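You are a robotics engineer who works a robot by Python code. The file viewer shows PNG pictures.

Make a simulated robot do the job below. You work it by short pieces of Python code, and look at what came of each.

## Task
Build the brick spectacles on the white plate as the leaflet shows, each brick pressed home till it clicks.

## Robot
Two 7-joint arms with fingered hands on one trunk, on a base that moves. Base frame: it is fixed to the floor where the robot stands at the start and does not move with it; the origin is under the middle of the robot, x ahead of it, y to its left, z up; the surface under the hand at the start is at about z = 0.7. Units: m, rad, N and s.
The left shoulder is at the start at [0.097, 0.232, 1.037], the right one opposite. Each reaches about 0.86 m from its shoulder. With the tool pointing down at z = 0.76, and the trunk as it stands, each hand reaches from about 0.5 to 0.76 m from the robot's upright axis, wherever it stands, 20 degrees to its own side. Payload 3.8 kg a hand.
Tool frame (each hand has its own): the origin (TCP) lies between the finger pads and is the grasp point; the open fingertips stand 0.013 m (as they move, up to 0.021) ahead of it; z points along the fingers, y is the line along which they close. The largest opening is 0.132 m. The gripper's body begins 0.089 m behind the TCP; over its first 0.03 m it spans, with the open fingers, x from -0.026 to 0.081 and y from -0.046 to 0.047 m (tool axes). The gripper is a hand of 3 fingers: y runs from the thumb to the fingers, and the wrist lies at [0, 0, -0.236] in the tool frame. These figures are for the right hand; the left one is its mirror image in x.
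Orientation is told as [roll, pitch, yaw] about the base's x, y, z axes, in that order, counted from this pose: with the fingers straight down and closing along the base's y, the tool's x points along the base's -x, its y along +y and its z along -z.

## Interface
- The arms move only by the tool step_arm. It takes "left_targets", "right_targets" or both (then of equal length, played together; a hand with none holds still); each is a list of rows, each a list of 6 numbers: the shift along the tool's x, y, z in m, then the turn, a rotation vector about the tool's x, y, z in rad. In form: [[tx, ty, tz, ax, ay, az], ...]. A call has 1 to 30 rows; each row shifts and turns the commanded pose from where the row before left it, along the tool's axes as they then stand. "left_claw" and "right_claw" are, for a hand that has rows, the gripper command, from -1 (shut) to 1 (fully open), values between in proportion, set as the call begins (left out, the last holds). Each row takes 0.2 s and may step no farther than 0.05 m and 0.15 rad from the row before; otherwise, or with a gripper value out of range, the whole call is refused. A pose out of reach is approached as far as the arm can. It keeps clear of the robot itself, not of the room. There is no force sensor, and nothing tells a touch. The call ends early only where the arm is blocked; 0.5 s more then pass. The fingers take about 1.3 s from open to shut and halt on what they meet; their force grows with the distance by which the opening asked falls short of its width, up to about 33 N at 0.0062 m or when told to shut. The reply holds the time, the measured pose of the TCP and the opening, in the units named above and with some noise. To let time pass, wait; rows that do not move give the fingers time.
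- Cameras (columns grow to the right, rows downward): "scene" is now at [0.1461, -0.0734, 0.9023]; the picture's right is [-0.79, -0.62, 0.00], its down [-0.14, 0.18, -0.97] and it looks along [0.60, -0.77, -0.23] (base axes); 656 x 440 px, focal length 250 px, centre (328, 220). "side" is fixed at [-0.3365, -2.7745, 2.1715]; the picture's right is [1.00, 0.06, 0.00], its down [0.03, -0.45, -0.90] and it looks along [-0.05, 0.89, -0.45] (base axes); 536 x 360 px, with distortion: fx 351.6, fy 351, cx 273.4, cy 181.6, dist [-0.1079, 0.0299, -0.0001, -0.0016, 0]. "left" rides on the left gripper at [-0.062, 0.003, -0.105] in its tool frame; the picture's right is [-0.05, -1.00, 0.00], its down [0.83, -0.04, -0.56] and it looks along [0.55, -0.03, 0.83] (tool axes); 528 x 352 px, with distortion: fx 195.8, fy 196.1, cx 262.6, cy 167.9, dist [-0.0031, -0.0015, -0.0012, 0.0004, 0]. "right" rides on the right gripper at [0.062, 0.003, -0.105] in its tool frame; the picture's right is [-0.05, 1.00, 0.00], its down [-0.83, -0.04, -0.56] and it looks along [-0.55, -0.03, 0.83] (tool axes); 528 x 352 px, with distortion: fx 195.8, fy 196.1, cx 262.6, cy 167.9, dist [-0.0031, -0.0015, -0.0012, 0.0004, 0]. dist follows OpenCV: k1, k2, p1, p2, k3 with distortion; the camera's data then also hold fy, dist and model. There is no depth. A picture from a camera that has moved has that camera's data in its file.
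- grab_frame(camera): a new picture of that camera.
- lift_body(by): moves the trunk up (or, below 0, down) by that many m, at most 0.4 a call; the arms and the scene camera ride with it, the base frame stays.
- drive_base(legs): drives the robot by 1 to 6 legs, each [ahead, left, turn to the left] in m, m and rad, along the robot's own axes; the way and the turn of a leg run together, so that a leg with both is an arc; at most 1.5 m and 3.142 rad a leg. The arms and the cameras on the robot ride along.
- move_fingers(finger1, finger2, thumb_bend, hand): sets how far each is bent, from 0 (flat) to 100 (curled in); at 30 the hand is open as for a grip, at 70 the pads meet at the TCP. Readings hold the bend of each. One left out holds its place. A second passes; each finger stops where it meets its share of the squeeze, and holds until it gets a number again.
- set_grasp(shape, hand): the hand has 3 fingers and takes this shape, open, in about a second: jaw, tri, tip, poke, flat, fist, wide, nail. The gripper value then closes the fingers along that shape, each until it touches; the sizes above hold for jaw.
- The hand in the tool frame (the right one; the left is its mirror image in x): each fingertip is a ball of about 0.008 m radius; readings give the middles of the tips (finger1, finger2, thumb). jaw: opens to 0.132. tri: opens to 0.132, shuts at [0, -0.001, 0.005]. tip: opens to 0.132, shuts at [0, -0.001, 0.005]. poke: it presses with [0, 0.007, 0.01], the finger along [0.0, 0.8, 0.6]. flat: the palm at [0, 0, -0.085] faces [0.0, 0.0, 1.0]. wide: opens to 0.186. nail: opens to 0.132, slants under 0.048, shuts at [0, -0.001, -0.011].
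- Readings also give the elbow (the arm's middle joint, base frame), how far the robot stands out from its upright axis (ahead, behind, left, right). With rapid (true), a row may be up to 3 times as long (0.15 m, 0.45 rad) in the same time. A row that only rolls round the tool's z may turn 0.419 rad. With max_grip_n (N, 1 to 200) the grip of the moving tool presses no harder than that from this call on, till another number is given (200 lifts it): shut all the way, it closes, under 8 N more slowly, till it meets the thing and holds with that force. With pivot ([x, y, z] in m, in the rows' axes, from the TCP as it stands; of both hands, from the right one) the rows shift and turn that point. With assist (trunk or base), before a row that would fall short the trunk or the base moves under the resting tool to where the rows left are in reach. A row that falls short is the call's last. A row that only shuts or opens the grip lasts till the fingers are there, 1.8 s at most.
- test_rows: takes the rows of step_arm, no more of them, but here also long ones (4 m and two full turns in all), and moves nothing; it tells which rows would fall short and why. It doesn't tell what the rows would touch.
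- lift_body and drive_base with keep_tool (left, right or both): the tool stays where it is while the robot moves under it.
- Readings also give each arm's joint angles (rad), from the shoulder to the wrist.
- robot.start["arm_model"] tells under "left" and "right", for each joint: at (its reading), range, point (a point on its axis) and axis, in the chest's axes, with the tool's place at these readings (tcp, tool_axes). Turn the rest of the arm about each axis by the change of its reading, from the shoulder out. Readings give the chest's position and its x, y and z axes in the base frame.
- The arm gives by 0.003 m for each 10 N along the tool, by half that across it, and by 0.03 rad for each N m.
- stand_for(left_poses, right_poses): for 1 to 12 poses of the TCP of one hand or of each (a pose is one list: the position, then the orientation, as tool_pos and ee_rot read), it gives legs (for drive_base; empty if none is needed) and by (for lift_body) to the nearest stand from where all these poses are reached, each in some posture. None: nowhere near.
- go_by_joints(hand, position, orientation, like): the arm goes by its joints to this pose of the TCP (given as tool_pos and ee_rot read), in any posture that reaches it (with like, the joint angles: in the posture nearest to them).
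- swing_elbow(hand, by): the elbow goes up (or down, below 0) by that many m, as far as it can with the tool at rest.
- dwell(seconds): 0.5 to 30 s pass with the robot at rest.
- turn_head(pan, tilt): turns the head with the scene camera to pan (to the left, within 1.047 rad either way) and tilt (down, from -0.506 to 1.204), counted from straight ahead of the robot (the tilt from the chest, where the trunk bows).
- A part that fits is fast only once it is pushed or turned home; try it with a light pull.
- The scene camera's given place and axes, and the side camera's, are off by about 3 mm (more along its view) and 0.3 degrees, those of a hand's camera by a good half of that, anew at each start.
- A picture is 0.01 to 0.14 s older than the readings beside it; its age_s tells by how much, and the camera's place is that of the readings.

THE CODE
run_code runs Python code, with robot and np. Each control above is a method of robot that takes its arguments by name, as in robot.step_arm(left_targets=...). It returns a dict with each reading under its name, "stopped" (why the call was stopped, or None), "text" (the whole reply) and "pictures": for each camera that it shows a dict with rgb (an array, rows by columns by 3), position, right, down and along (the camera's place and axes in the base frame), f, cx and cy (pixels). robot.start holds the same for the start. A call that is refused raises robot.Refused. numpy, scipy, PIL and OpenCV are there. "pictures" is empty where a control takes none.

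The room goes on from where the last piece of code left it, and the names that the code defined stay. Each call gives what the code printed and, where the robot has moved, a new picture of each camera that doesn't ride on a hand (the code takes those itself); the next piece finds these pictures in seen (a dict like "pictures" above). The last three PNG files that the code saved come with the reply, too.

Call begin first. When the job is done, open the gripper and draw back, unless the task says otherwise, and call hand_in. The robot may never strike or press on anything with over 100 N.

Request:
begin()

```text
The code runs in /workdir/runs/start0.
t: 0.0
left_tool_pos: [0.4361, -0.0535, 1.0089]
left_ee_rot: [0.001, 0.0, 0.002]
left_width: 0.1319
left_shape: jaw
left_bend: [30.0, 30.0, 30.0]
left_fingertips: [[-0.0113, 0.0737, 0.0049], [0.0119, 0.0737, 0.0055], [0.0005, -0.0755, 0.003]]
left_joint angles: [2.402, 0.599, -1.096, 1.524, -1.243, 1.869, -0.024]
left_elbow: [0.4003, 0.2285, 1.1478]
right_tool_pos: [0.3956, -0.4764, 0.9972]
right_ee_rot: [0.0, -0.002, -0.002]
right_width: 0.1318
right_shape: jaw
right_bend: [30.0, 30.0, 30.0]
right_fingertips: [[0.0118, 0.0736, 0.0049], [-0.0128, 0.0739, 0.0051], [0.0004, -0.0752, 0.0043]]
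right_joint angles: [0.063, 1.833, 0.977, 1.689, -1.265, 2.011, 1.951]
right_elbow: [0.1386, -0.5465, 1.0981]
trunk travel left (down, up): [-0.325, 0.157]
robot x, y, heading: [0.0014, 0.0017, 0.001]
stands out: [0.524, 0.283, 0.306, 0.613]
chest position: [0.0518, 0.0, 1.0256]
chest axes: [[0.8578, 0.0, -0.514], [0.0, 1.0, 0.0], [0.514, 0.0, 0.8578]]
head pan, tilt: [-0.904, 0.232]
at 0 s; pictures: scene, side
```

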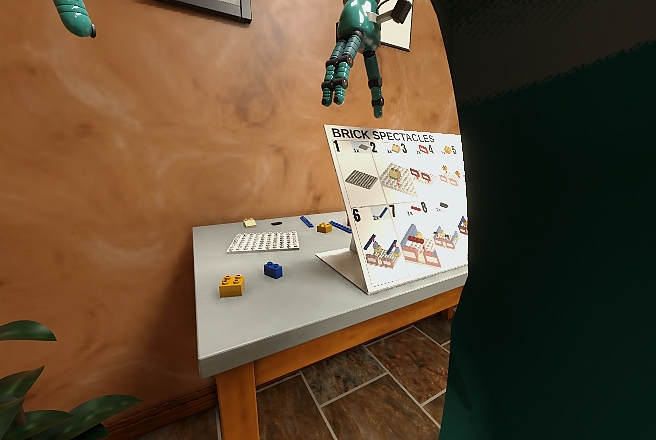

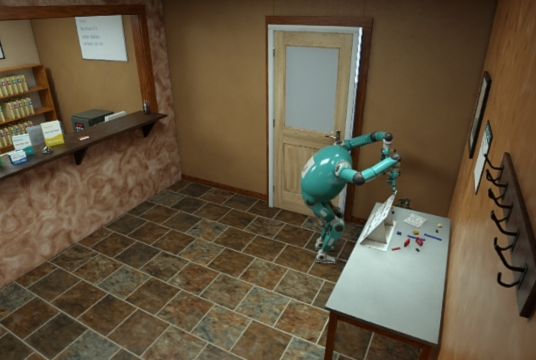

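```python
from PIL import Image
import cv2, os, json
print(os.getcwd())
print({k:(v if k not in('pictures','text','arm_model') else '...') for k,v in robot.start.items()})
print(robot.start['arm_model'])
def save(p,name,s=2):
    im=Image.fromarray(p['rgb']); im=im.resize((im.width*s,im.height*s),Image.LANCZOS); im.save(name)
for c in ['scene','left','right']:
    r=robot.grab_frame(camera=c)
    p=r['pictures'][c]
    print(c,{k:v for k,v in p.items() if k!='rgb'})
    save(p,c+'.png')
```

```text
/workdir/runs/start0
{'stopped': None, 'text': '...', 't': 0.0, 'left_tool_pos': [0.4361, -0.0535, 1.0089], 'left_ee_rot': [0.001, 0.0, 0.002], 'left_width': 0.1319, 'left_shape': 'jaw', 'left_bend': [30.0, 30.0, 30.0], 'left_fingertips': [[-0.0113, 0.0737, 0.0049], [0.0119, 0.0737, 0.0055], [0.0005, -0.0755, 0.003]], 'left_joint angles': [2.402, 0.599, -1.096, 1.524, -1.243, 1.869, -0.024], 'left_elbow': [0.4003, 0.2285, 1.1478], 'right_tool_pos': [0.3956, -0.4764, 0.9972], 'right_ee_rot': [0.0, -0.002, -0.002], 'right_width': 0.1318, 'right_shape': 'jaw', 'right_bend': [30.0, 30.0, 30.0], 'right_fingertips': [[0.0118, 0.0736, 0.0049], [-0.0128, 0.0739, 0.0051], [0.0004, -0.0752, 0.0043]], 'right_joint angles': [0.063, 1.833, 0.977, 1.689, -1.265, 2.011, 1.951], 'right_elbow': [0.1386, -0.5465, 1.0981], 'trunk travel left (down, up)': [-0.325, 0.157], 'robot x, y, heading': [0.0014, 0.0017, 0.001], 'stands out': [0.524, 0.283, 0.306, 0.613], 'chest position': [0.0518, 0.0, 1.0256], 'chest axes': [[0.8578, 0.0, -0.514], [0.0, 1.0, 0.0], [0.514, 0.0, 0.8578]], 'head pan, tilt': [-0.904, 0.232], 'pictures': '...', 'arm_model': '...'}
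{'left': {'at': [2.40175, 0.59917, -1.09589, 1.52297, -1.2425, 1.86837, -0.02409], 'range': [[-1.15192, 2.96706], [-0.40143, 2.56563], [-2.56563, 2.56563], [0.03491, 2.51327], [-2.86234, 2.86234], [-2.00713, 2.00713], [-3.00197, 3.00197]], 'point': [[0.02, 0.1739, 0.0], [0.0338, 0.2324, 0.0339], [0.0961, 0.2395, 0.1075], [0.2367, 0.2276, 0.2861], [0.2435, 0.1401, 0.3335], [0.2172, -0.0533, 0.387], [0.2455, -0.0533, 0.3398]], 'axis': [[0.0, -0.9553, -0.2955], [-0.7386, -0.1992, 0.644], [-0.6442, -0.073, -0.7614], [0.7477, -0.2697, -0.6068], [0.1301, 0.9556, -0.2644], [0.8574, 0.0255, 0.514], [-0.5141, 0.0004, 0.8577]], 'slides': [False, False, False, False, False, False, False], 'tcp': [0.3387, -0.0534, 0.1843], 'tool_axes': [[-0.8577, -0.0015, -0.5141], [-0.0011, 1.0, -0.0011], [0.5141, -0.0004, -0.8577]]}, 'right': {'at': [0.06283, 1.8319, 0.97756, 1.68861, -1.26589, 2.00992, 1.9518], 'range': [[-1.15192, 2.96706], [-0.40143, 2.56563], [-2.56563, 2.56563], [0.03491, 2.51327], [-2.86234, 2.86234], [-2.00713, 2.00713], [-3.00197, 3.00197]], 'point': [[0.02, -0.1739, 0.0], [0.0213, -0.2429, 0.0], [0.0215, -0.3363, 0.025], [0.037, -0.5477, 0.1079], [0.0867, -0.5433, 0.1943], [0.1883, -0.4754, 0.3556], [0.2166, -0.4754, 0.3084]], 'axis': [[0.0, -0.9553, 0.2955], [-0.998, -0.0185, -0.0599], [0.0024, -0.9661, 0.2583], [-0.8626, 0.1286, 0.4893], [0.5021, 0.336, 0.7969], [-0.318, 0.9286, -0.1911], [0.5144, -0.0004, -0.8576]], 'slides': [False, False, False, False, False, False, False], 'tcp': [0.3099, -0.4754, 0.1529], 'tool_axes': [[-0.8576, 0.0008, -0.5144], [0.0009, 1.0, 0.0001], [0.5144, -0.0004, -0.8576]]}}
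scene {'position': array([ 0.1461, -0.0734,  0.9023]), 'right': array([-0.7863, -0.6178,  0.    ]), 'down': array([-0.1418,  0.1805, -0.9733]), 'along': array([ 0.6013, -0.7653, -0.2295]), 'f': 250.3, 'cx': 328.0, 'cy': 220.0, 'age_s': 0.033}
left {'position': array([ 0.4979, -0.0501,  1.1136]), 'right': array([ 5.210e-02, -9.987e-01,  5.000e-04]), 'down': array([-0.8303, -0.043 ,  0.5557]), 'along': array([-0.5549, -0.0294, -0.8314]), 'f': 195.8, 'cx': 262.6, 'cy': 167.9, 'fy': 196.1, 'dist': array([-0.0031, -0.0015, -0.0012,  0.0004,  0.    ]), 'model': 'radial', 'age_s': 0.035}
right {'position': array([ 0.3338, -0.4732,  1.1018]), 'right': array([0.0541, 0.9985, 0.001 ]), 'down': array([ 0.8301, -0.0456,  0.5557]), 'along': array([ 0.5549, -0.0292, -0.8314]), 'f': 195.8, 'cx': 262.6, 'cy': 167.9, 'fy': 196.1, 'dist': array([-0.0031, -0.0015, -0.0012,  0.0004,  0.    ]), 'model': 'radial', 'age_s': 0.035}
at 0 s; pictures: scene.png, left.png, right.png
```

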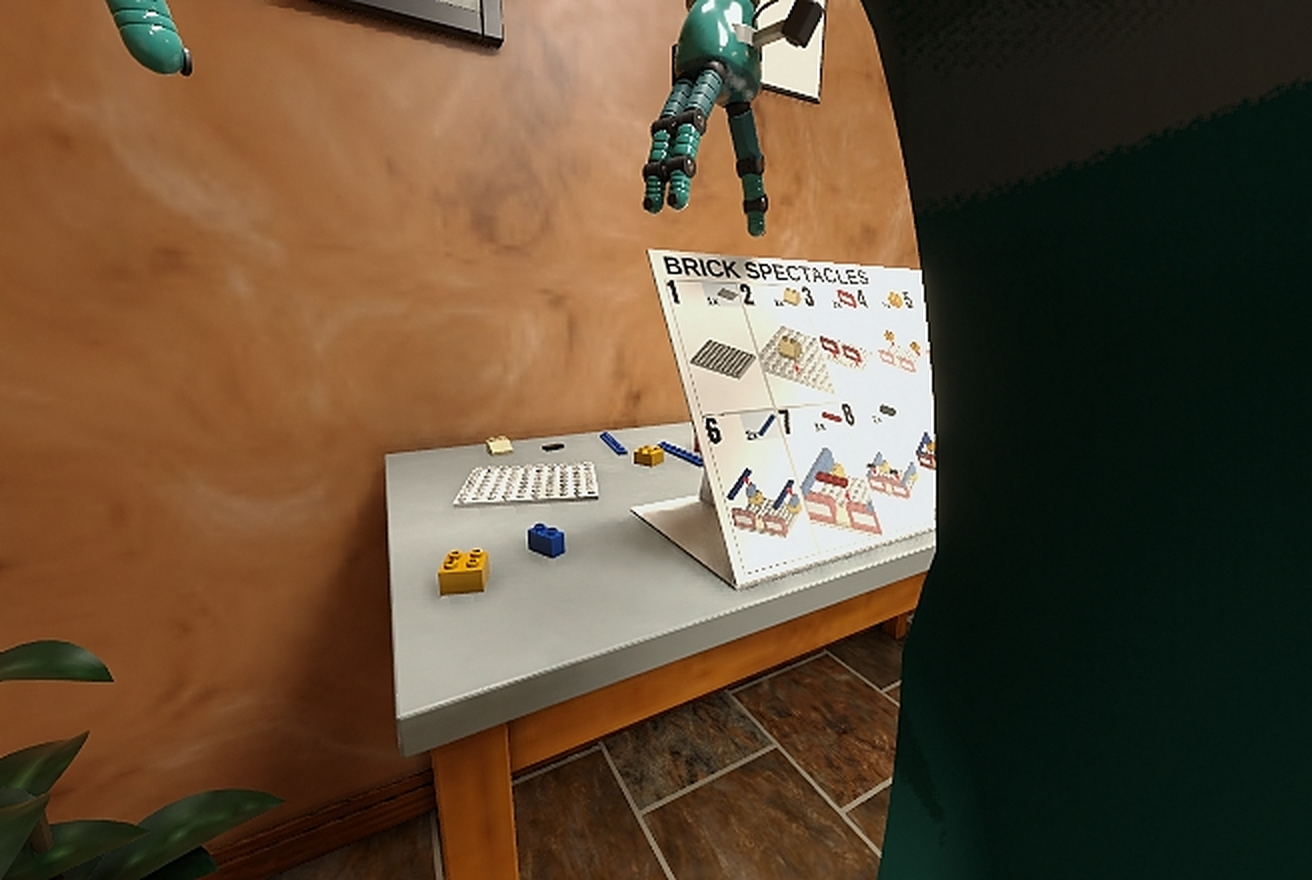

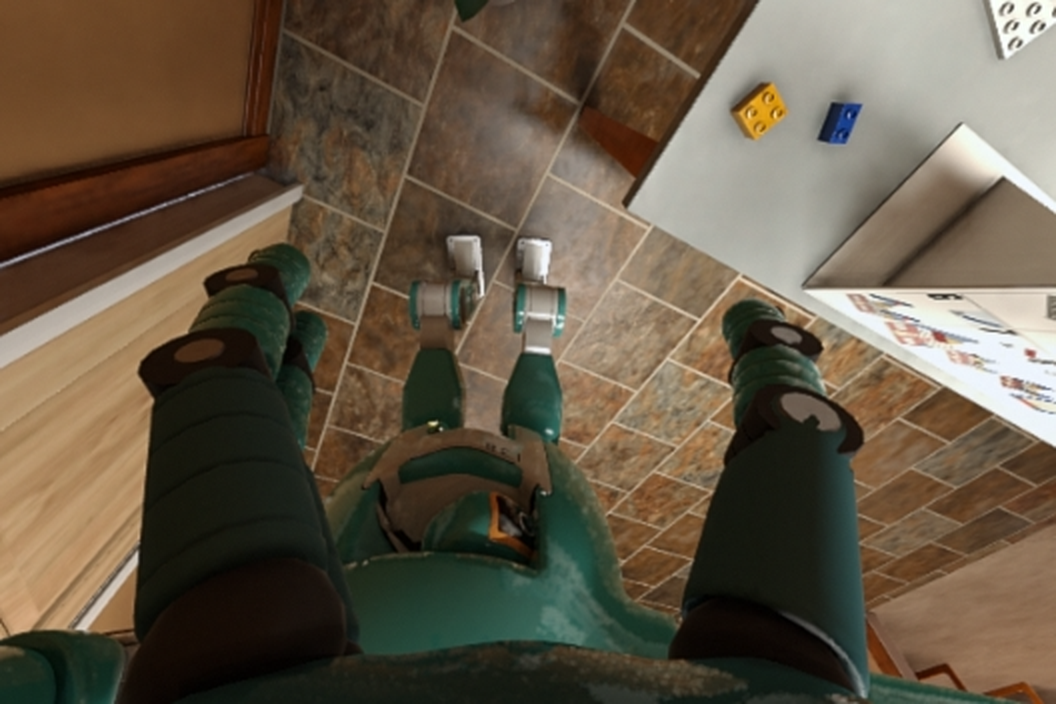

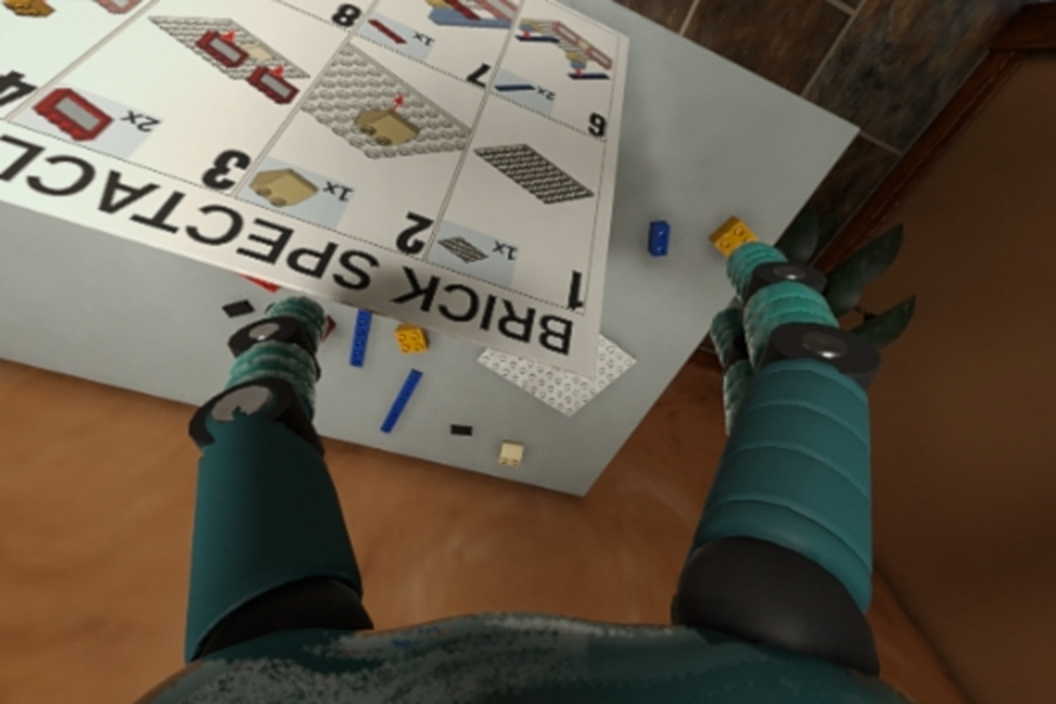

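```python
from scipy.spatial.transform import Rotation as Rot
np.set_printoptions(precision=4,suppress=True,linewidth=160)
R0=np.diag([-1.,1.,-1.])
def rpy2R(rpy): return Rot.from_euler('xyz',rpy).as_matrix()@R0
def R2rpy(R): return Rot.from_matrix(R@R0.T).as_euler('xyz')
def K_of(p): return np.array([[p['f'],0,p['cx']],[0,p.get('fy',p['f']),p['cy']],[0,0,1.]])
def D_of(p): return np.array(p.get('dist',np.zeros(5)),float)
def Rc_of(p):
    M=np.stack([p['right'],p['down'],p['along']],1).astype(float)
    u,s,vt=np.linalg.svd(M); return u@vt
def ray(p,uv):
    uv=np.array(uv,float).reshape(-1,1,2)
    n=cv2.undistortPoints(uv,K_of(p),D_of(p)).reshape(-1,2)
    d=np.c_[n,np.ones(len(n))]@Rc_of(p).T
    return d/np.linalg.norm(d,axis=1,keepdims=True)
def onz(p,uv,z):
    d=ray(p,uv); o=np.array(p['position']); t=(z-o[2])/d[:,2]
    return (o+d*t[:,None]).squeeze()
def proj(p,X):
    X=np.array(X,float).reshape(-1,3); Xc=(X-np.array(p['position']))@Rc_of(p)
    return cv2.projectPoints(Xc,np.zeros(3),np.zeros(3),K_of(p),D_of(p))[0].reshape(-1,2)
def tri(obs):
    A=np.zeros((3,3));b=np.zeros(3)
    for p,uv in obs:
        d=ray(p,uv)[0];M=np.eye(3)-np.outer(d,d);A+=M;b+=M@np.array(p['position'])
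    X=np.linalg.solve(A,b)
    return X,[np.round(proj(p,X)[0]-np.array(uv),1).tolist() for p,uv in obs]
def grab(c):
    global last
    r=robot.grab_frame(camera=c); p=r['pictures'][c]; p['r']={k:v for k,v in r.items() if k not in('pictures','text')}; return p
S0=grab('scene');L0=grab('left');Rr0=grab('right')
print(S0['r'])
print('yellow',tri([(S0,(232,281)),(L0,(381,53)),(Rr0,(366,117))]))
print('blue',tri([(S0,(273,266)),(L0,(422,60)),(Rr0,(329,119))]))
print('table corner',tri([(S0,(199,360)),(L0,(314,103)),(Rr0,(430,65))]))
print('table corner2',tri([(S0,(193,227)),(Rr0,(292,247))]))
print('leaf top left',tri([(S0,(324.5,124.5)),(Rr0,(296,187))]))
print('leaf bot left',tri([(S0,(369,293)),(L0,(402,144)),(Rr0,(315,18))]))
print('leaf back left',tri([(S0,(315,255)),(L0,(481,61))]))
print('plate', tri([(S0,(227,251.5)),(Rr0,(317.5,181))]),tri([(S0,(237,233.5)),(Rr0,(285,207.5))]))
print('tan', tri([(S0,(249.5,221)),(Rr0,(255.5,228))]))
print('blk', tri([(S0,(276.5,223)),(Rr0,(230.5,215))]))
print('yel2', tri([(S0,(324,226)),(Rr0,(206,169.5))]))
```

```text
{'stopped': None, 'taken': ''}
yellow (array([ 0.4848, -0.2646,  0.7137]), [[1.7, 3.3], [2.2, 0.3], [2.2, 2.0]])
blue (array([ 0.4803, -0.3418,  0.7156]), [[1.0, 1.9], [2.9, -1.0], [1.8, 0.1]])
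table corner (array([ 0.3912, -0.1649,  0.6973]), [[0.2, 0.3], [0.8, -1.3], [1.5, -1.4]])
table corner2 (array([ 0.9299, -0.4035,  0.7026]), [[0.9, 0.7], [0.6, 0.8]])
leaf top left (array([ 0.4478, -0.4485,  0.966 ]), [[0.5, 0.4], [0.8, 1.0]])
leaf bot left (array([ 0.3111, -0.3856,  0.7052]), [[0.3, 0.2], [1.0, -1.0], [1.0, -1.8]])
leaf back left (array([ 0.4825, -0.4561,  0.7046]), [[-0.0, 0.0], [0.0, 0.0]])
plate (array([ 0.6471, -0.3487,  0.7056]), [[0.4, 0.3], [0.3, 0.3]]) (array([ 0.7326, -0.4302,  0.7119]), [[1.0, 0.6], [0.7, 0.9]])
tan (array([ 0.8034, -0.5181,  0.7197]), [[0.6, 0.4], [0.4, 0.6]])
blk (array([ 0.7589, -0.5878,  0.7065]), [[0.6, 0.3], [0.5, 0.6]])
yel2 (array([ 0.5888, -0.6203,  0.718 ]), [[0.5, 0.2], [0.4, 0.5]])
at 0 s; pictures: none, as the robot has not moved
```

```python
import time
ST=dict(robot.start)
def upd(r):
    global ST
    if 'right_tool_pos' in r: ST=r
    if r.get('stopped'): print('STOPPED:',r['stopped'])
    return r
def pose(h): return np.array(ST[h+'_tool_pos'],float), rpy2R(ST[h+'_ee_rot'])
def show(h=None):
    for hh in ([h] if h else ['left','right']):
        print(hh,ST[hh+'_tool_pos'],ST[hh+'_ee_rot'],'w',ST[hh+'_width'],'el',ST[hh+'_elbow'],'q',ST[hh+'_joint angles'])
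    print('t',ST['t'],'base',ST['robot x, y, heading'],'chest',ST['chest position'],'trunk',ST['trunk travel left (down, up)'])
def rows_between(p0,Ra,p1,Rb,ds=0.04,da=0.12,nmin=1):
    rv=Rot.from_matrix(Ra.T@Rb).as_rotvec()
    n=int(max(nmin,np.ceil(np.linalg.norm(p1-p0)/ds),np.ceil(np.linalg.norm(rv)/da)))
    rows=[];R=Ra.copy();dR=Rot.from_rotvec(rv/n).as_matrix()
    for i in range(n):
        rows.append(list(map(float,np.r_[R.T@(p1-p0)/n,rv/n]))); R=R@dR
    return rows
r=upd(robot.lift_body(by=0.15)); print(r['text'])
```

```text
t: 3.0
left_tool_pos: [0.4361, -0.0528, 1.1586]
left_ee_rot: [0.002, -0.001, 0.0]
left_width: 0.1319
left_shape: jaw
left_bend: [30.0, 30.0, 30.0]
left_fingertips: [[-0.0113, 0.0737, 0.0049], [0.0119, 0.0737, 0.0055], [0.0005, -0.0755, 0.003]]
left_joint angles: [2.03, 0.466, -1.119, 1.278, -1.307, 1.841, -0.257]
left_elbow: [0.3393, 0.2149, 1.3093]
right_tool_pos: [0.396, -0.4752, 1.1461]
right_ee_rot: [0.0, 0.0, -0.002]
right_width: 0.1318
right_shape: jaw
right_bend: [30.0, 30.0, 30.0]
right_fingertips: [[0.0118, 0.0736, 0.0049], [-0.0128, 0.0739, 0.0051], [0.0004, -0.0752, 0.0043]]
right_joint angles: [-0.187, 2.342, 0.265, 1.473, -0.824, 1.494, 1.63]
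right_elbow: [0.0967, -0.4686, 1.3891]
trunk travel left (down, up): [-0.475, 0.007]
robot x, y, heading: [0.0015, 0.0017, 0.001]
stands out: [0.523, 0.28, 0.305, 0.561]
chest position: [-0.0113, 0.0, 1.1775]
chest axes: [[0.9872, 0.0, -0.1593], [0.0, 1.0, 0.0001], [0.1593, -0.0001, 0.9872]]
head pan, tilt: [-0.803, 0.232]
at 3 s; pictures: scene, side
```

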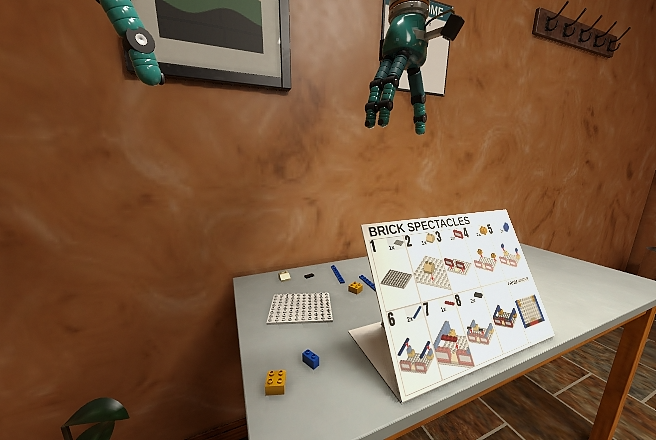

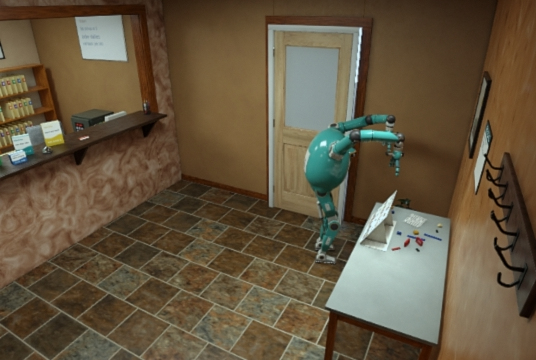

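```python
S1=grab('scene'); save(S1,'scene.png',3)
R1=grab('right'); save(R1,'right.png')
print({k:v for k,v in S1.items() if k!='rgb'})
print(onz(S1,[(402,402),(554,336)],0.703), onz(S1,[(362,224),(507,209)],0.966))
```

```text
{'position': array([ 0.173 , -0.0672,  1.0848]), 'right': array([-0.719, -0.695,  0.   ]), 'down': array([-0.1596,  0.1651, -0.9733]), 'along': array([ 0.6764, -0.6998, -0.2296]), 'f': 250.3, 'cx': 328.0, 'cy': 220.0, 'age_s': 0.049, 'r': {'stopped': None, 'taken': ''}}
[[ 0.3147 -0.3871  0.703 ]
 [ 0.1468 -0.7688  0.703 ]] [[ 0.4522 -0.4508  0.966 ]
 [ 0.2806 -0.8328  0.966 ]]
at 3 s; pictures: scene.png, right.png
```

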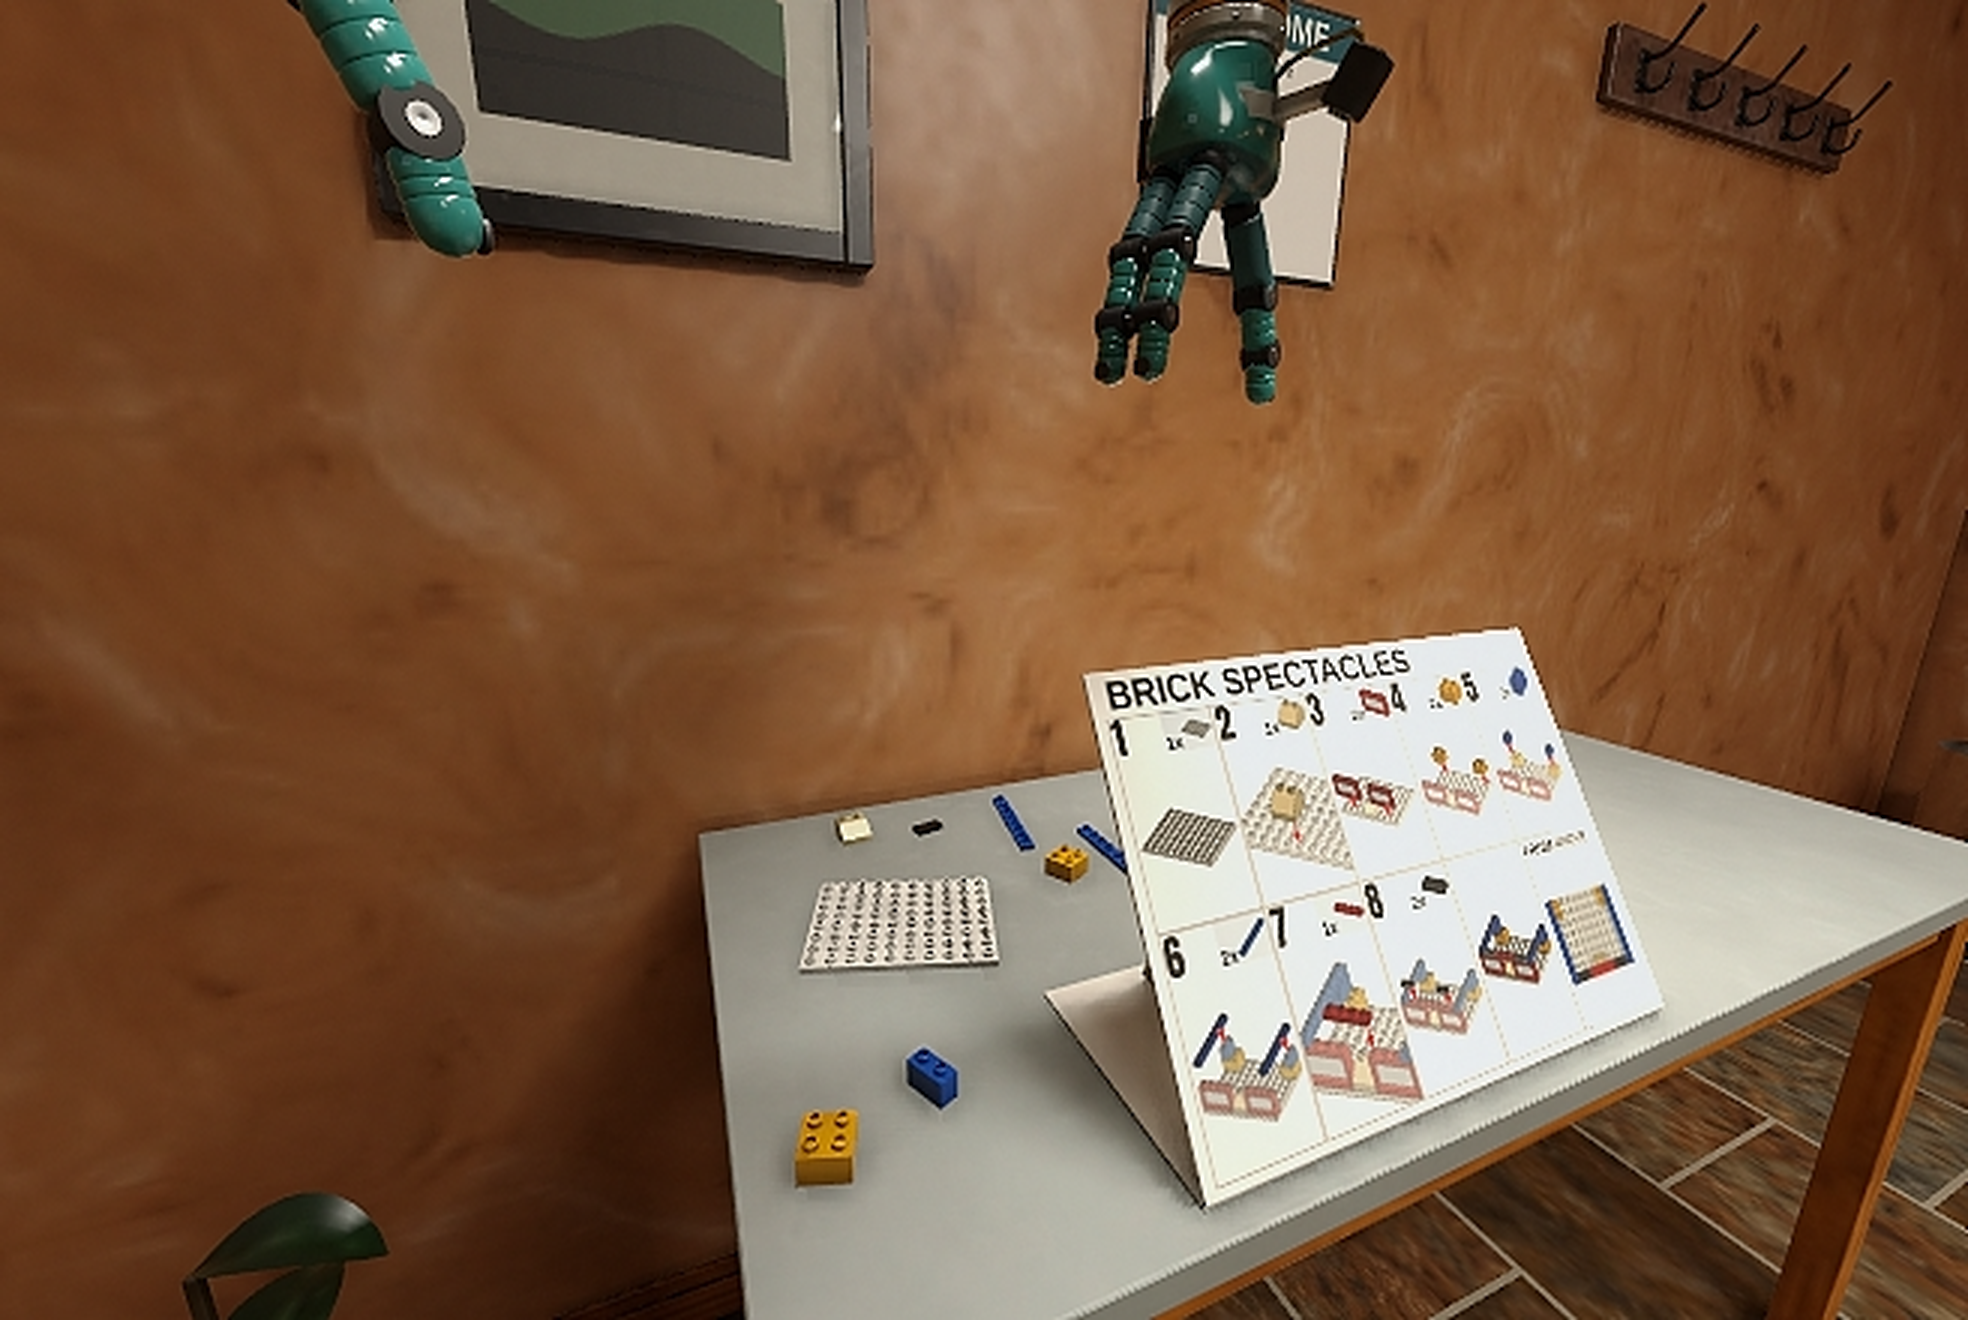

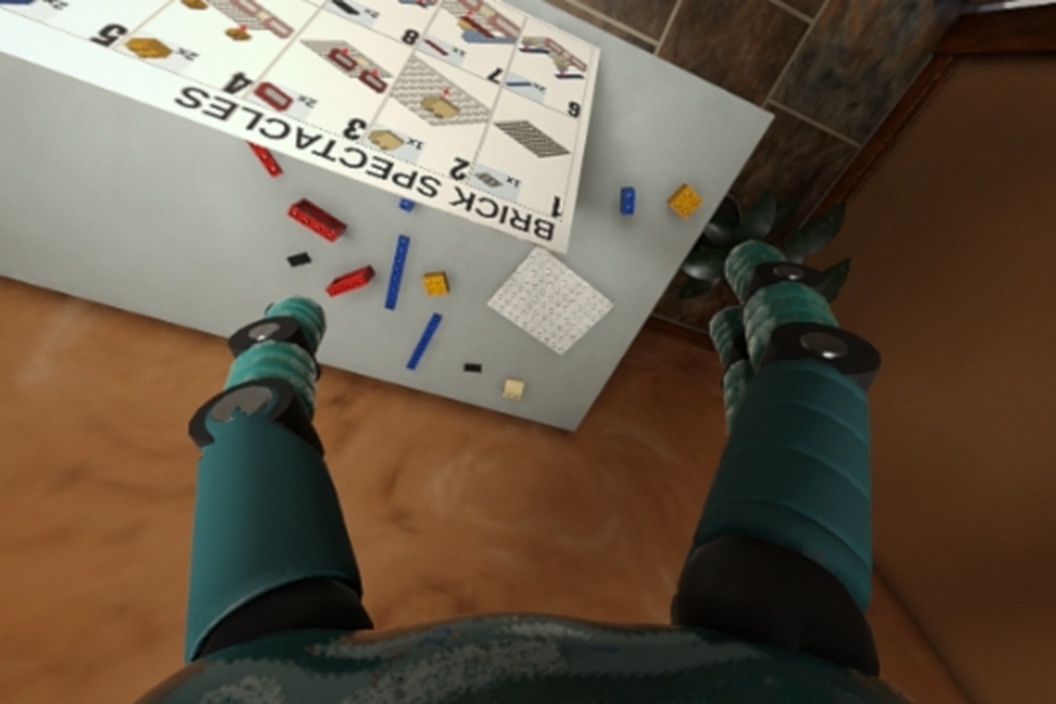

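```python
TH=np.radians(-23.9); U=np.array([np.cos(TH),np.sin(TH),0]); V=np.array([-np.sin(TH),np.cos(TH),0]); Z=np.array([0,0,1.])
C0=np.array([0.391,-0.165,0])
def tab(u,v,z=0): return C0+u*U+v*V+z*Z
def untab(p): p=np.array(p)-C0; return np.array([p@U,p@V,p[2]])
def drive_to(x,y,th,**kw):
    bx,by,bt=ST['robot x, y, heading']
    d=np.array([x-bx,y-by]); a=d@[np.cos(bt),np.sin(bt)]; l=d@[-np.sin(bt),np.cos(bt)]
    legs=[]
    if np.hypot(a,l)>0.003: legs.append([float(a),float(l),0.0])
    if abs(th-bt)>0.005: legs.append([0.0,0.0,float(th-bt)])
    return upd(robot.drive_base(legs=legs,**kw))
t=tab(-0.55,-0.22)
r=drive_to(t[0],t[1],TH); show()
```

```text
left [0.1762, -0.3684, 1.1587] [0.002, -0.002, -0.416] w 0.1319 el [0.1934, -0.087, 1.3095] q [2.032, 0.468, -1.119, 1.278, -1.307, 1.843, -0.257]
right [-0.032, -0.737, 1.1467] [0.0, 0.0, -0.417] w 0.1318 el [-0.3023, -0.6123, 1.3862] q [-0.185, 2.342, 0.265, 1.473, -0.824, 1.494, 1.63]
t 6.2 base [-0.2007, -0.1412, -0.416] chest [-0.2101, -0.1387, 1.177] trunk [-0.474, 0.008]
at 6 s; pictures: scene, side
```

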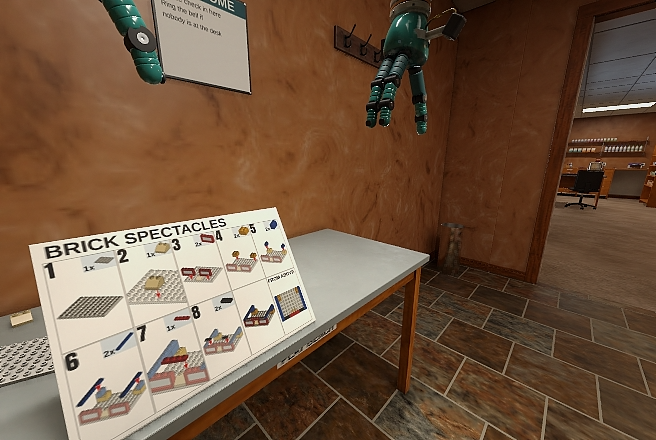

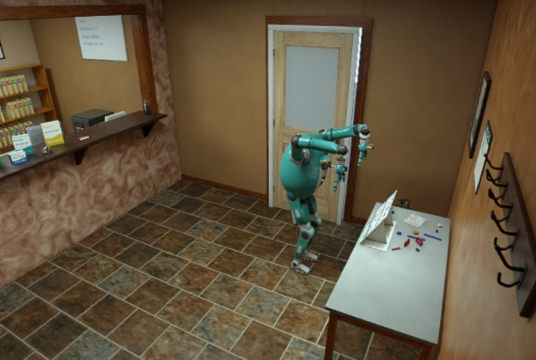

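```python
def yawR(yaw,pitch=0,roll=0): return rpy2R([roll,pitch,yaw])
def move(h,p1,R1=None,ds=0.04,da=0.12,claw=None,test=False,nmin=1,**kw):
    p0,Ra=pose(h); R1=Ra if R1 is None else R1
    rows=rows_between(p0,Ra,np.array(p1,float),R1,ds,da,nmin)
    if test:
        rows=rows_between(p0,Ra,np.array(p1,float),R1,0.05,0.15,nmin)[:30]
        return robot.test_rows(**{h+'_targets':rows})['text']
    for i in range(0,len(rows),30):
        a={h+'_targets':rows[i:i+30]}; a.update(kw)
        if claw is not None: a[h+'_claw']=claw
        r=upd(robot.step_arm(**a))
        if r['stopped']: break
    return r
LBL=np.array([0.313,-0.386,0.703]); LTL=np.array([0.450,-0.450,0.966])
Lex=-V; Ley=(LTL-LBL); Ley-=Lex*(Ley@Lex); LH=np.linalg.norm(Ley); Ley/=LH; Ln=np.cross(Lex,Ley)
print(LH,Ley,Ln)
def leafpose(a,b,d,tilt=0):
    z=-Ln; y=V; x=np.cross(y,z); R=np.stack([x,y,z],1)
    R=Rot.from_rotvec(V*tilt).as_matrix()@R
    cam=LBL+a*Lex+b*Ley+d*Ln
    return cam-R@np.array([0.062,0.003,-0.105]),R
print(move('left',tab(-0.15,0.0,1.16),test=True))
p,R=leafpose(0.21,0.15,0.25,0.35); print(p,R2rpy(R))
print(move('right',p,R,test=True))
```

```text
0.3033561484522942 [ 0.4556 -0.2019  0.867 ] [-0.7926  0.3512  0.4984]
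every row is in reach
left fingertips at the last pose, as now bent (base frame): [[0.294, -0.041, 1.155], [0.272, -0.031, 1.155], [0.223, -0.173, 1.156]]
[ 0.2021 -0.5698  0.9172] [ 0.     -0.6991 -0.4171]
right hand would fall short: row 8 (row 8: joint 1, 2, 7 at its end (1 is at the shoulder); short by 0.045 m and 0.087 rad; another posture of the arm reaches the last pose; with assist the robot looks for a place from which the rows are in reach)
right fingertips at the last pose, as now bent (base frame): [[0.226, -0.5, 0.906], [0.243, -0.508, 0.921], [0.174, -0.64, 0.914]]
at 6 s; pictures: scene, side
```

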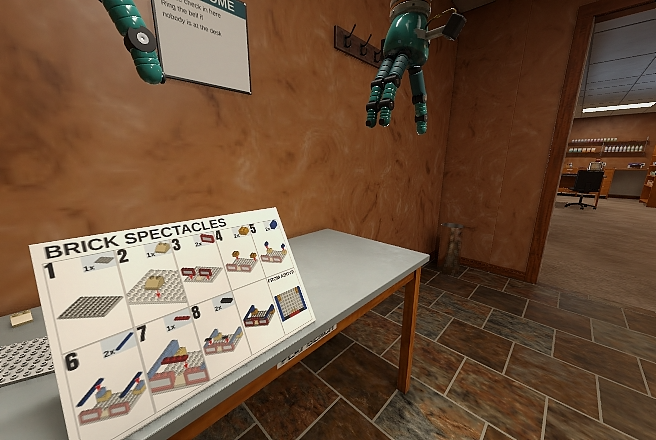

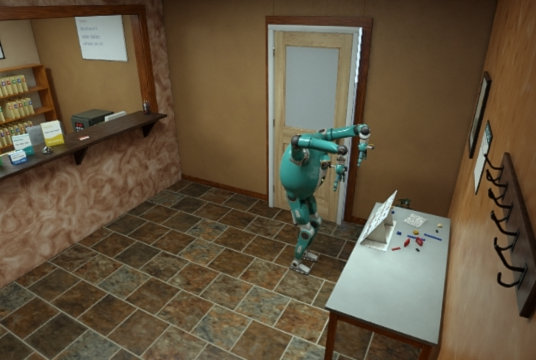

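```python
from scipy.optimize import least_squares
AM=robot.start['arm_model']
def chest(st=None):
    st=st or ST
    Rc=np.array(st['chest axes']).T; u,s,vt=np.linalg.svd(Rc)
    return np.array(st['chest position']),u@vt
def rodr(a,t):
    a=a/np.linalg.norm(a);K=np.array([[0,-a[2],a[1]],[a[2],0,-a[0]],[-a[1],a[0],0]]);return np.eye(3)+np.sin(t)*K+(1-np.cos(t))*K@K
AMn={h:{k:np.array(v,float) for k,v in AM[h].items()} for h in AM}
def fk(h,q,ch=None):
    m=AMn[h]; cp,cR=ch or chest(); R=cR.copy(); t=cp.copy(); pts=[]
    for i in range(7):
        pts.append(R@m['point'][i]+t)
        Ri=rodr(m['axis'][i],q[i]-m['at'][i]); t=t+R@(m['point'][i]-Ri@m['point'][i]); R=R@Ri
    return R@m['tcp']+t, R@m['tool_axes'].T, np.array(pts)
for h in ['left','right']:
    p,R,pts=fk(h,ST[h+'_joint angles']); print(p,R2rpy(R),pose(h)[0]); print(pts)
def ik(h,p,R,q0,ch=None,w=0.002):
    rg=AMn[h]['range']; ch=ch or chest(); q0=np.clip(q0,rg[:,0]+0.02,rg[:,1]-0.02)
    def f(q):
        pp,RR,_=fk(h,q,ch); return np.r_[(pp-p)*5,Rot.from_matrix(RR.T@R).as_rotvec(),w*(q-q0)]
    s=least_squares(f,q0,bounds=(rg[:,0]+0.01,rg[:,1]-0.01),max_nfev=60)
    return s.x,np.linalg.norm(s.fun[:6])
def margin(h,q):
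    rg=AMn[h]['range']; return np.min(np.minimum(q-rg[:,0],rg[:,1]-q))
def iks(h,p,R,n=20,ch=None):
    rg=AMn[h]['range']; out=[]; rs=np.random.RandomState(0)
    for i in range(n):
        q,e=ik(h,p,R,rs.uniform(rg[:,0],rg[:,1]),ch)
        if e<0.005: out.append(q)
    out.sort(key=lambda q:-margin(h,q)); return out
r=move('left',tab(-0.15,0.0,1.16)); show()
p,R=leafpose(0.21,0.15,0.25,0.35)
for q in iks('right',p,R): print(q,round(margin('right',q),2),untab(fk('right',q)[2][3]))
```

```text
[ 0.1772 -0.3679  1.1587] [ 0.0022 -0.0037 -0.4169] [ 0.1762 -0.3684  1.1587]
[[-0.1216  0.0123  1.1738]
 [-0.0766  0.0583  1.1986]
 [ 0.0083  0.024   1.2297]
 [ 0.1937 -0.0825  1.3077]
 [ 0.2075 -0.1756  1.3409]
 [ 0.1762 -0.368   1.3951]
 [ 0.1764 -0.368   1.34  ]]
[-0.0315 -0.7378  1.1461] [-0.0018  0.0015 -0.4175] [-0.032  -0.737   1.1467]
[[-0.2624 -0.3057  1.1738]
 [-0.2937 -0.3672  1.1747]
 [-0.3048 -0.4383  1.2393]
 [-0.3027 -0.6126  1.3857]
 [-0.2199 -0.6668  1.3983]
 [-0.031  -0.7377  1.3825]
 [-0.0312 -0.7377  1.3275]]
left [0.2524, -0.1051, 1.1601] [0.0, -0.002, -0.418] w 0.1319 el [0.2043, 0.1799, 1.3025] q [1.864, 1.286, -1.114, 1.868, -1.141, 1.831, -0.49]
right [-0.0327, -0.739, 1.1454] [0.0, 0.0, -0.417] w 0.1318 el [-0.3057, -0.6119, 1.3877] q [-0.19, 2.344, 0.267, 1.471, -0.822, 1.492, 1.628]
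t 8.2 base [-0.2007, -0.1413, -0.416] chest [-0.211, -0.1391, 1.178] trunk [-0.474, 0.008]
[ 0.8045  0.9403 -0.6391  2.0465  0.5877 -1.432  -0.5777] 0.47 [-0.3354 -0.6819  1.0371]
[ 0.8056  0.9415 -0.6408  2.0466  0.5883 -1.4311 -0.5763] 0.47 [-0.3353 -0.682   1.0375]
[ 0.6928  0.7702 -0.4409  2.0401  0.4924 -1.5408 -0.7603] 0.47 [-0.3477 -0.6521  0.9868]
[ 0.8485  0.987  -0.7081  2.0489  0.6117 -1.3961 -0.5242] 0.46 [-0.3315 -0.6883  1.0535]
[ 0.9899  1.0947 -0.9136  2.0554  0.6633 -1.2974 -0.3867] 0.46 [-0.3209 -0.6995  1.098 ]
[ 1.0137  1.108  -0.9465  2.0564  0.6692 -1.2827 -0.367 ] 0.46 [-0.3193 -0.7003  1.1045]
[ 0.6412  0.6449 -0.3259  2.0369  0.4151 -1.604  -0.8904] 0.4 [-0.3552 -0.6252  0.9572]
[ 0.6469  0.6616 -0.3406  2.0372 -2.7159  1.5959  2.2687] 0.15 [-0.3543 -0.629   0.9608]
[ 0.7285 -0.3914  0.5095  2.0426 -0.3455 -1.647  -2.0144] 0.01 [-0.3741 -0.3275  0.9255]
[ 0.7285 -0.3914  0.5096  2.0426 -0.3455 -1.647  -2.0145] 0.01 [-0.3741 -0.3275  0.9255]
[ 0.6833 -0.3145  0.4215  2.0394  2.8523  1.675   1.2154] 0.01 [-0.3758 -0.3505  0.9137]
[ 1.7851  1.182  -1.9464  2.0625 -2.4467  0.899  -2.992 ] 0.01 [-0.2809 -0.6659  1.2624]
[ 1.7851  1.1821 -1.9463  2.0625 -2.4467  0.899  -2.992 ] 0.01 [-0.2809 -0.666   1.2624]
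[ 0.6834 -0.3145  0.4216  2.0394  2.8523  1.675   1.2153] 0.01 [-0.3758 -0.3505  0.9137]
[ 1.785   1.1821 -1.9463  2.0625 -2.4468  0.8991 -2.992 ] 0.01 [-0.2809 -0.666   1.2624]
[ 1.3295  1.2087 -1.363   2.0649 -2.4317  1.1153  2.992 ] 0.01 [-0.3021 -0.6984  1.1767]
at 8 s; pictures: scene, side
```

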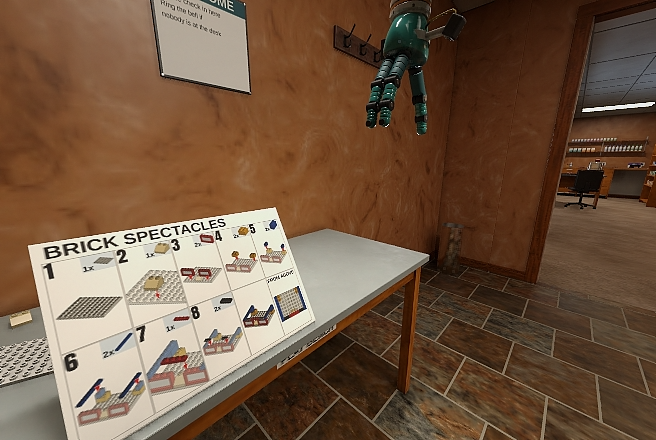

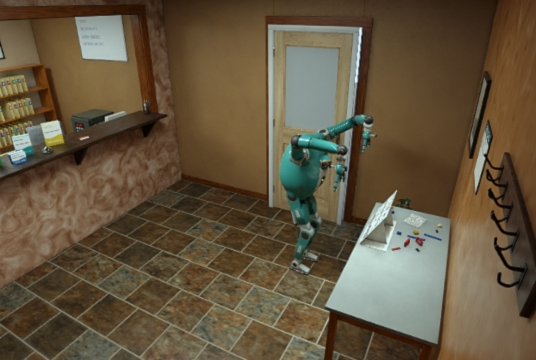

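```python
def jpath(h,q1,n=8):
    q0=np.array(ST[h+'_joint angles'])
    for s in np.linspace(0,1,n):
        p,R,pts=fk(h,q0+(q1-q0)*s); print(untab(p),untab(pts[5]),untab(pts[3]))
def goj(h,p,R,q):
    return upd(robot.go_by_joints(hand=h,position=list(map(float,p)),orientation=list(map(float,R2rpy(R))),like=list(map(float,q))))
p,R=leafpose(0.21,0.15,0.25,0.35); p1=p-0.08*U+0.08*Z
q,e=ik('right',p1,R,np.array([0.8,0.94,-0.64,2.05,0.59,-1.43,-0.58])); print(q,e); jpath('right',q)
```

```text
[ 0.8077  1.032  -0.465   2.3839  0.7593 -1.7171 -0.4701] 5.876657466095298e-06
[-0.1543 -0.6956  1.147 ] [-0.1544 -0.6955  1.3834] [-0.4534 -0.6908  1.3867]
[-0.0854 -0.6347  1.1422] [-0.1815 -0.7243  1.3387] [-0.4804 -0.7296  1.3479]
[-0.0271 -0.5974  1.1833] [-0.1959 -0.7269  1.2863] [-0.4931 -0.7588  1.2977]
[ 0.0121 -0.5992  1.2182] [-0.1996 -0.7028  1.2362] [-0.4895 -0.7762  1.2413]
[ 0.0338 -0.6108  1.203 ] [-0.1983 -0.6551  1.1973] [-0.4699 -0.78    1.1845]
[ 0.0332 -0.5885  1.1366] [-0.2    -0.5903  1.1747] [-0.4362 -0.769   1.1329]
[-0.0057 -0.5212  1.0551] [-0.2125 -0.5174  1.1695] [-0.3925 -0.7431  1.0912]
[-0.0887 -0.4467  0.9972] [-0.2409 -0.4467  1.1781] [-0.3437 -0.7028  1.0628]
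at 8 s; pictures: none, as the robot has not moved
```

```python
r=goj('right',p1,R,q); show('right')
r=move('right',p,R); show('right')
P=grab('right')
def rect_leaf(P,a0=0,a1=0.42,b0=0,b1=0.303,res=0.0003):
    a=np.arange(a0,a1,res); b=np.arange(b1,b0,-res); A,B=np.meshgrid(a,b)
    X=LBL+A[...,None]*Lex+B[...,None]*Ley
    return sample(P,X)
def projfast(P,X):
    Xc=(X-np.array(P['position']))@Rc_of(P); x=Xc[...,0]/Xc[...,2]; y=Xc[...,1]/Xc[...,2]
    k1,k2,p1,p2,k3=D_of(P); r2=x*x+y*y; d=1+k1*r2+k2*r2*r2
    xd=x*d+2*p1*x*y+p2*(r2+2*x*x); yd=y*d+p1*(r2+2*y*y)+2*p2*x*y
    K=K_of(P); return np.stack([K[0,0]*xd+K[0,2],K[1,1]*yd+K[1,2]],-1)
def sample(P,X):
    uv=projfast(P,X).astype(np.float32)
    return cv2.remap(P['rgb'],uv[...,0],uv[...,1],cv2.INTER_CUBIC)
Image.fromarray(rect_leaf(P)).save('leaf.png'); save(P,'right.png')
```

```text
right [0.1284, -0.5378, 0.9977] [0.002, -0.699, -0.42] w 0.1319 el [-0.2078, -0.6727, 1.0676] q [0.819, 1.049, -0.478, 2.388, 0.768, -1.705, -0.452]
t 13.1 base [-0.2007, -0.1412, -0.416] chest [-0.2105, -0.1387, 1.1775] trunk [-0.474, 0.008]
right [0.2014, -0.5708, 0.9166] [0.001, -0.699, -0.42] w 0.1319 el [-0.1934, -0.6512, 1.0339] q [0.798, 0.935, -0.623, 2.042, 0.586, -1.433, -0.59]
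t 14.1 base [-0.2007, -0.1412, -0.416] chest [-0.2096, -0.1391, 1.1776] trunk [-0.474, 0.008]
at 14 s; pictures: scene, side, leaf.png, right.png
```

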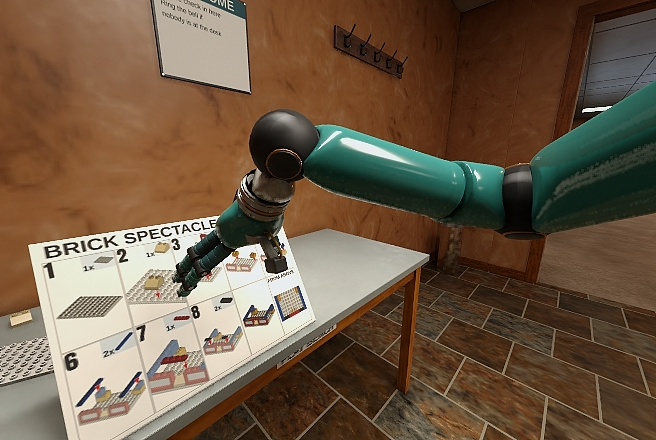

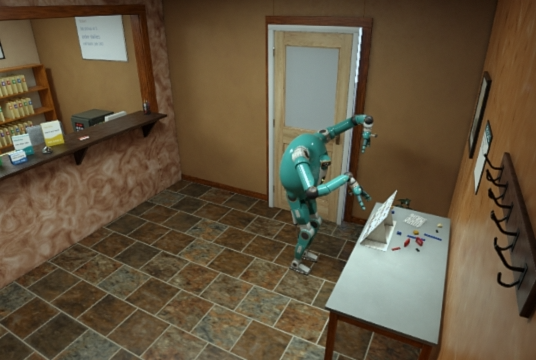

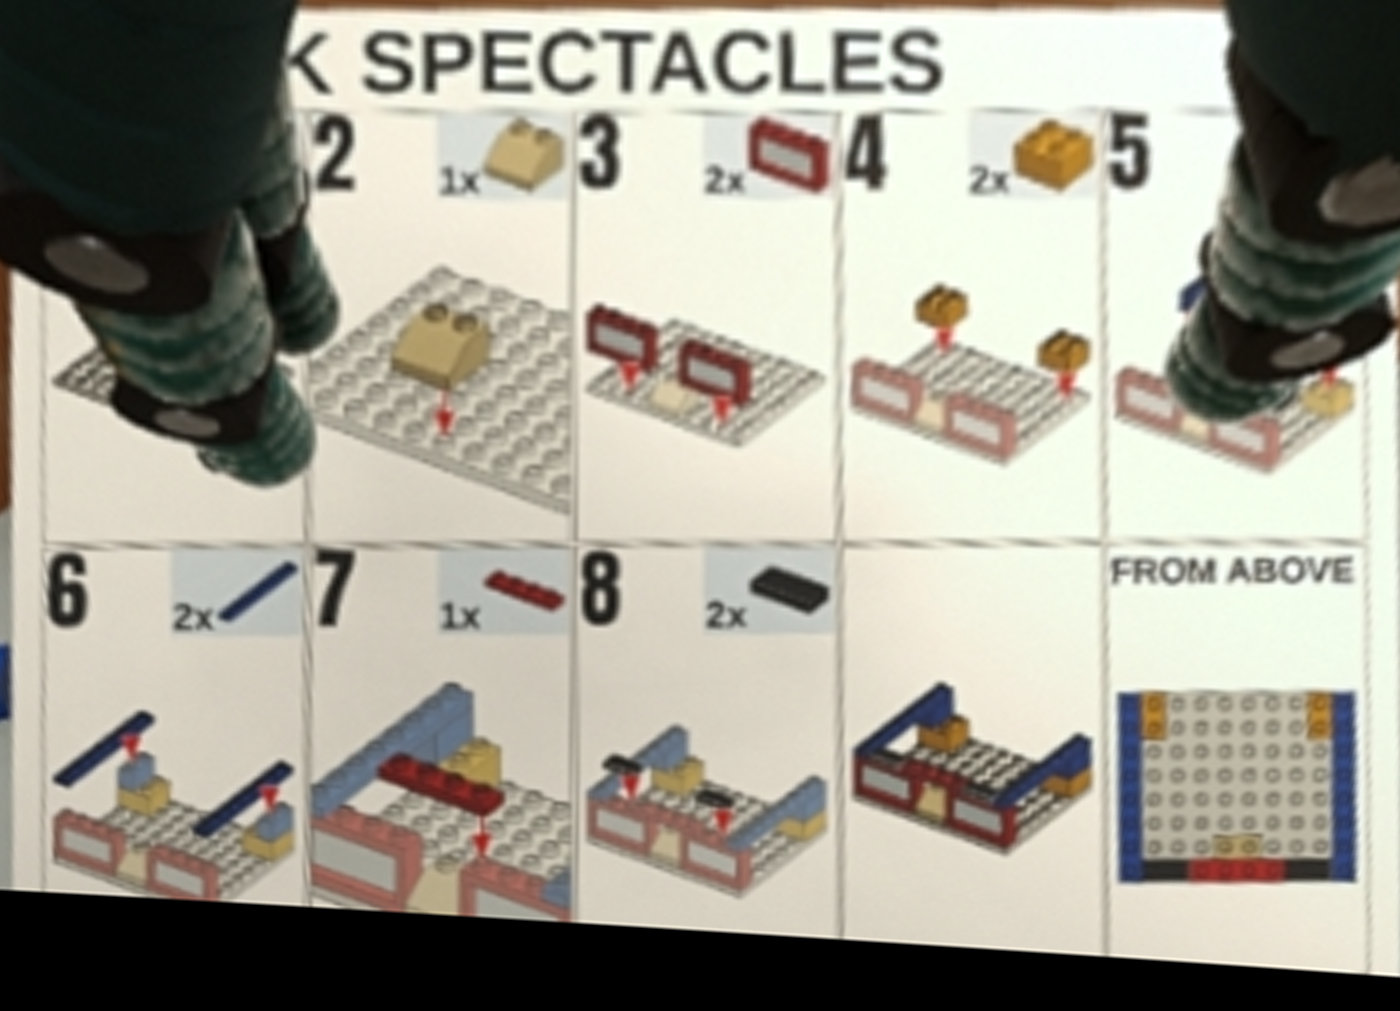

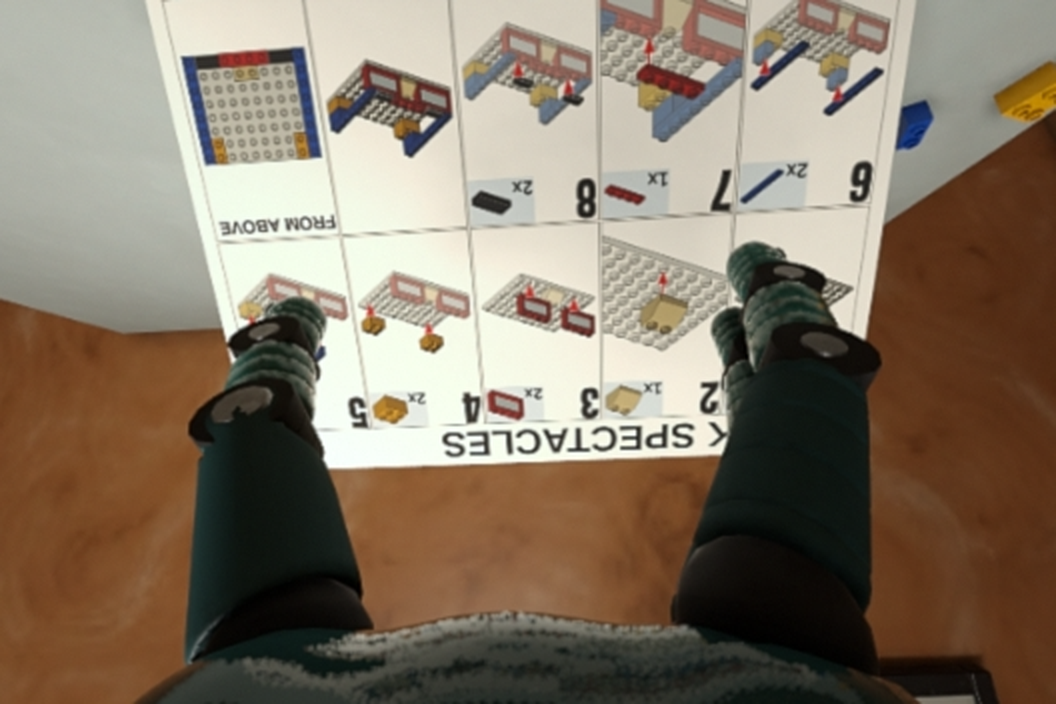

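```python
LP=[]
for a,b in [(0.15,0.17),(0.30,0.17),(0.33,0.035),(0.2,0.035),(0.1,0.035)]:
    p,R=leafpose(a,b,0.16,0.15)
    tt=move('right',p,R,test=True)
    print(a,b,untab(p),(p-LBL)@Ln,tt.split('\n')[0])
```

```text
0.15 0.17 [ 0.085  -0.3867  0.9133] 0.046913872603352384 every row is in reach
0.3 0.17 [ 0.085  -0.5367  0.9133] 0.046913872603352405 every row is in reach
0.33 0.035 [ 0.0177 -0.5667  0.7963] 0.04691387260335243 every row is in reach
0.2 0.035 [ 0.0177 -0.4367  0.7963] 0.0469138726033524 every row is in reach
0.1 0.035 [ 0.0177 -0.3367  0.7963] 0.04691387260335242 every row is in reach
at 14 s; pictures: scene, side
```

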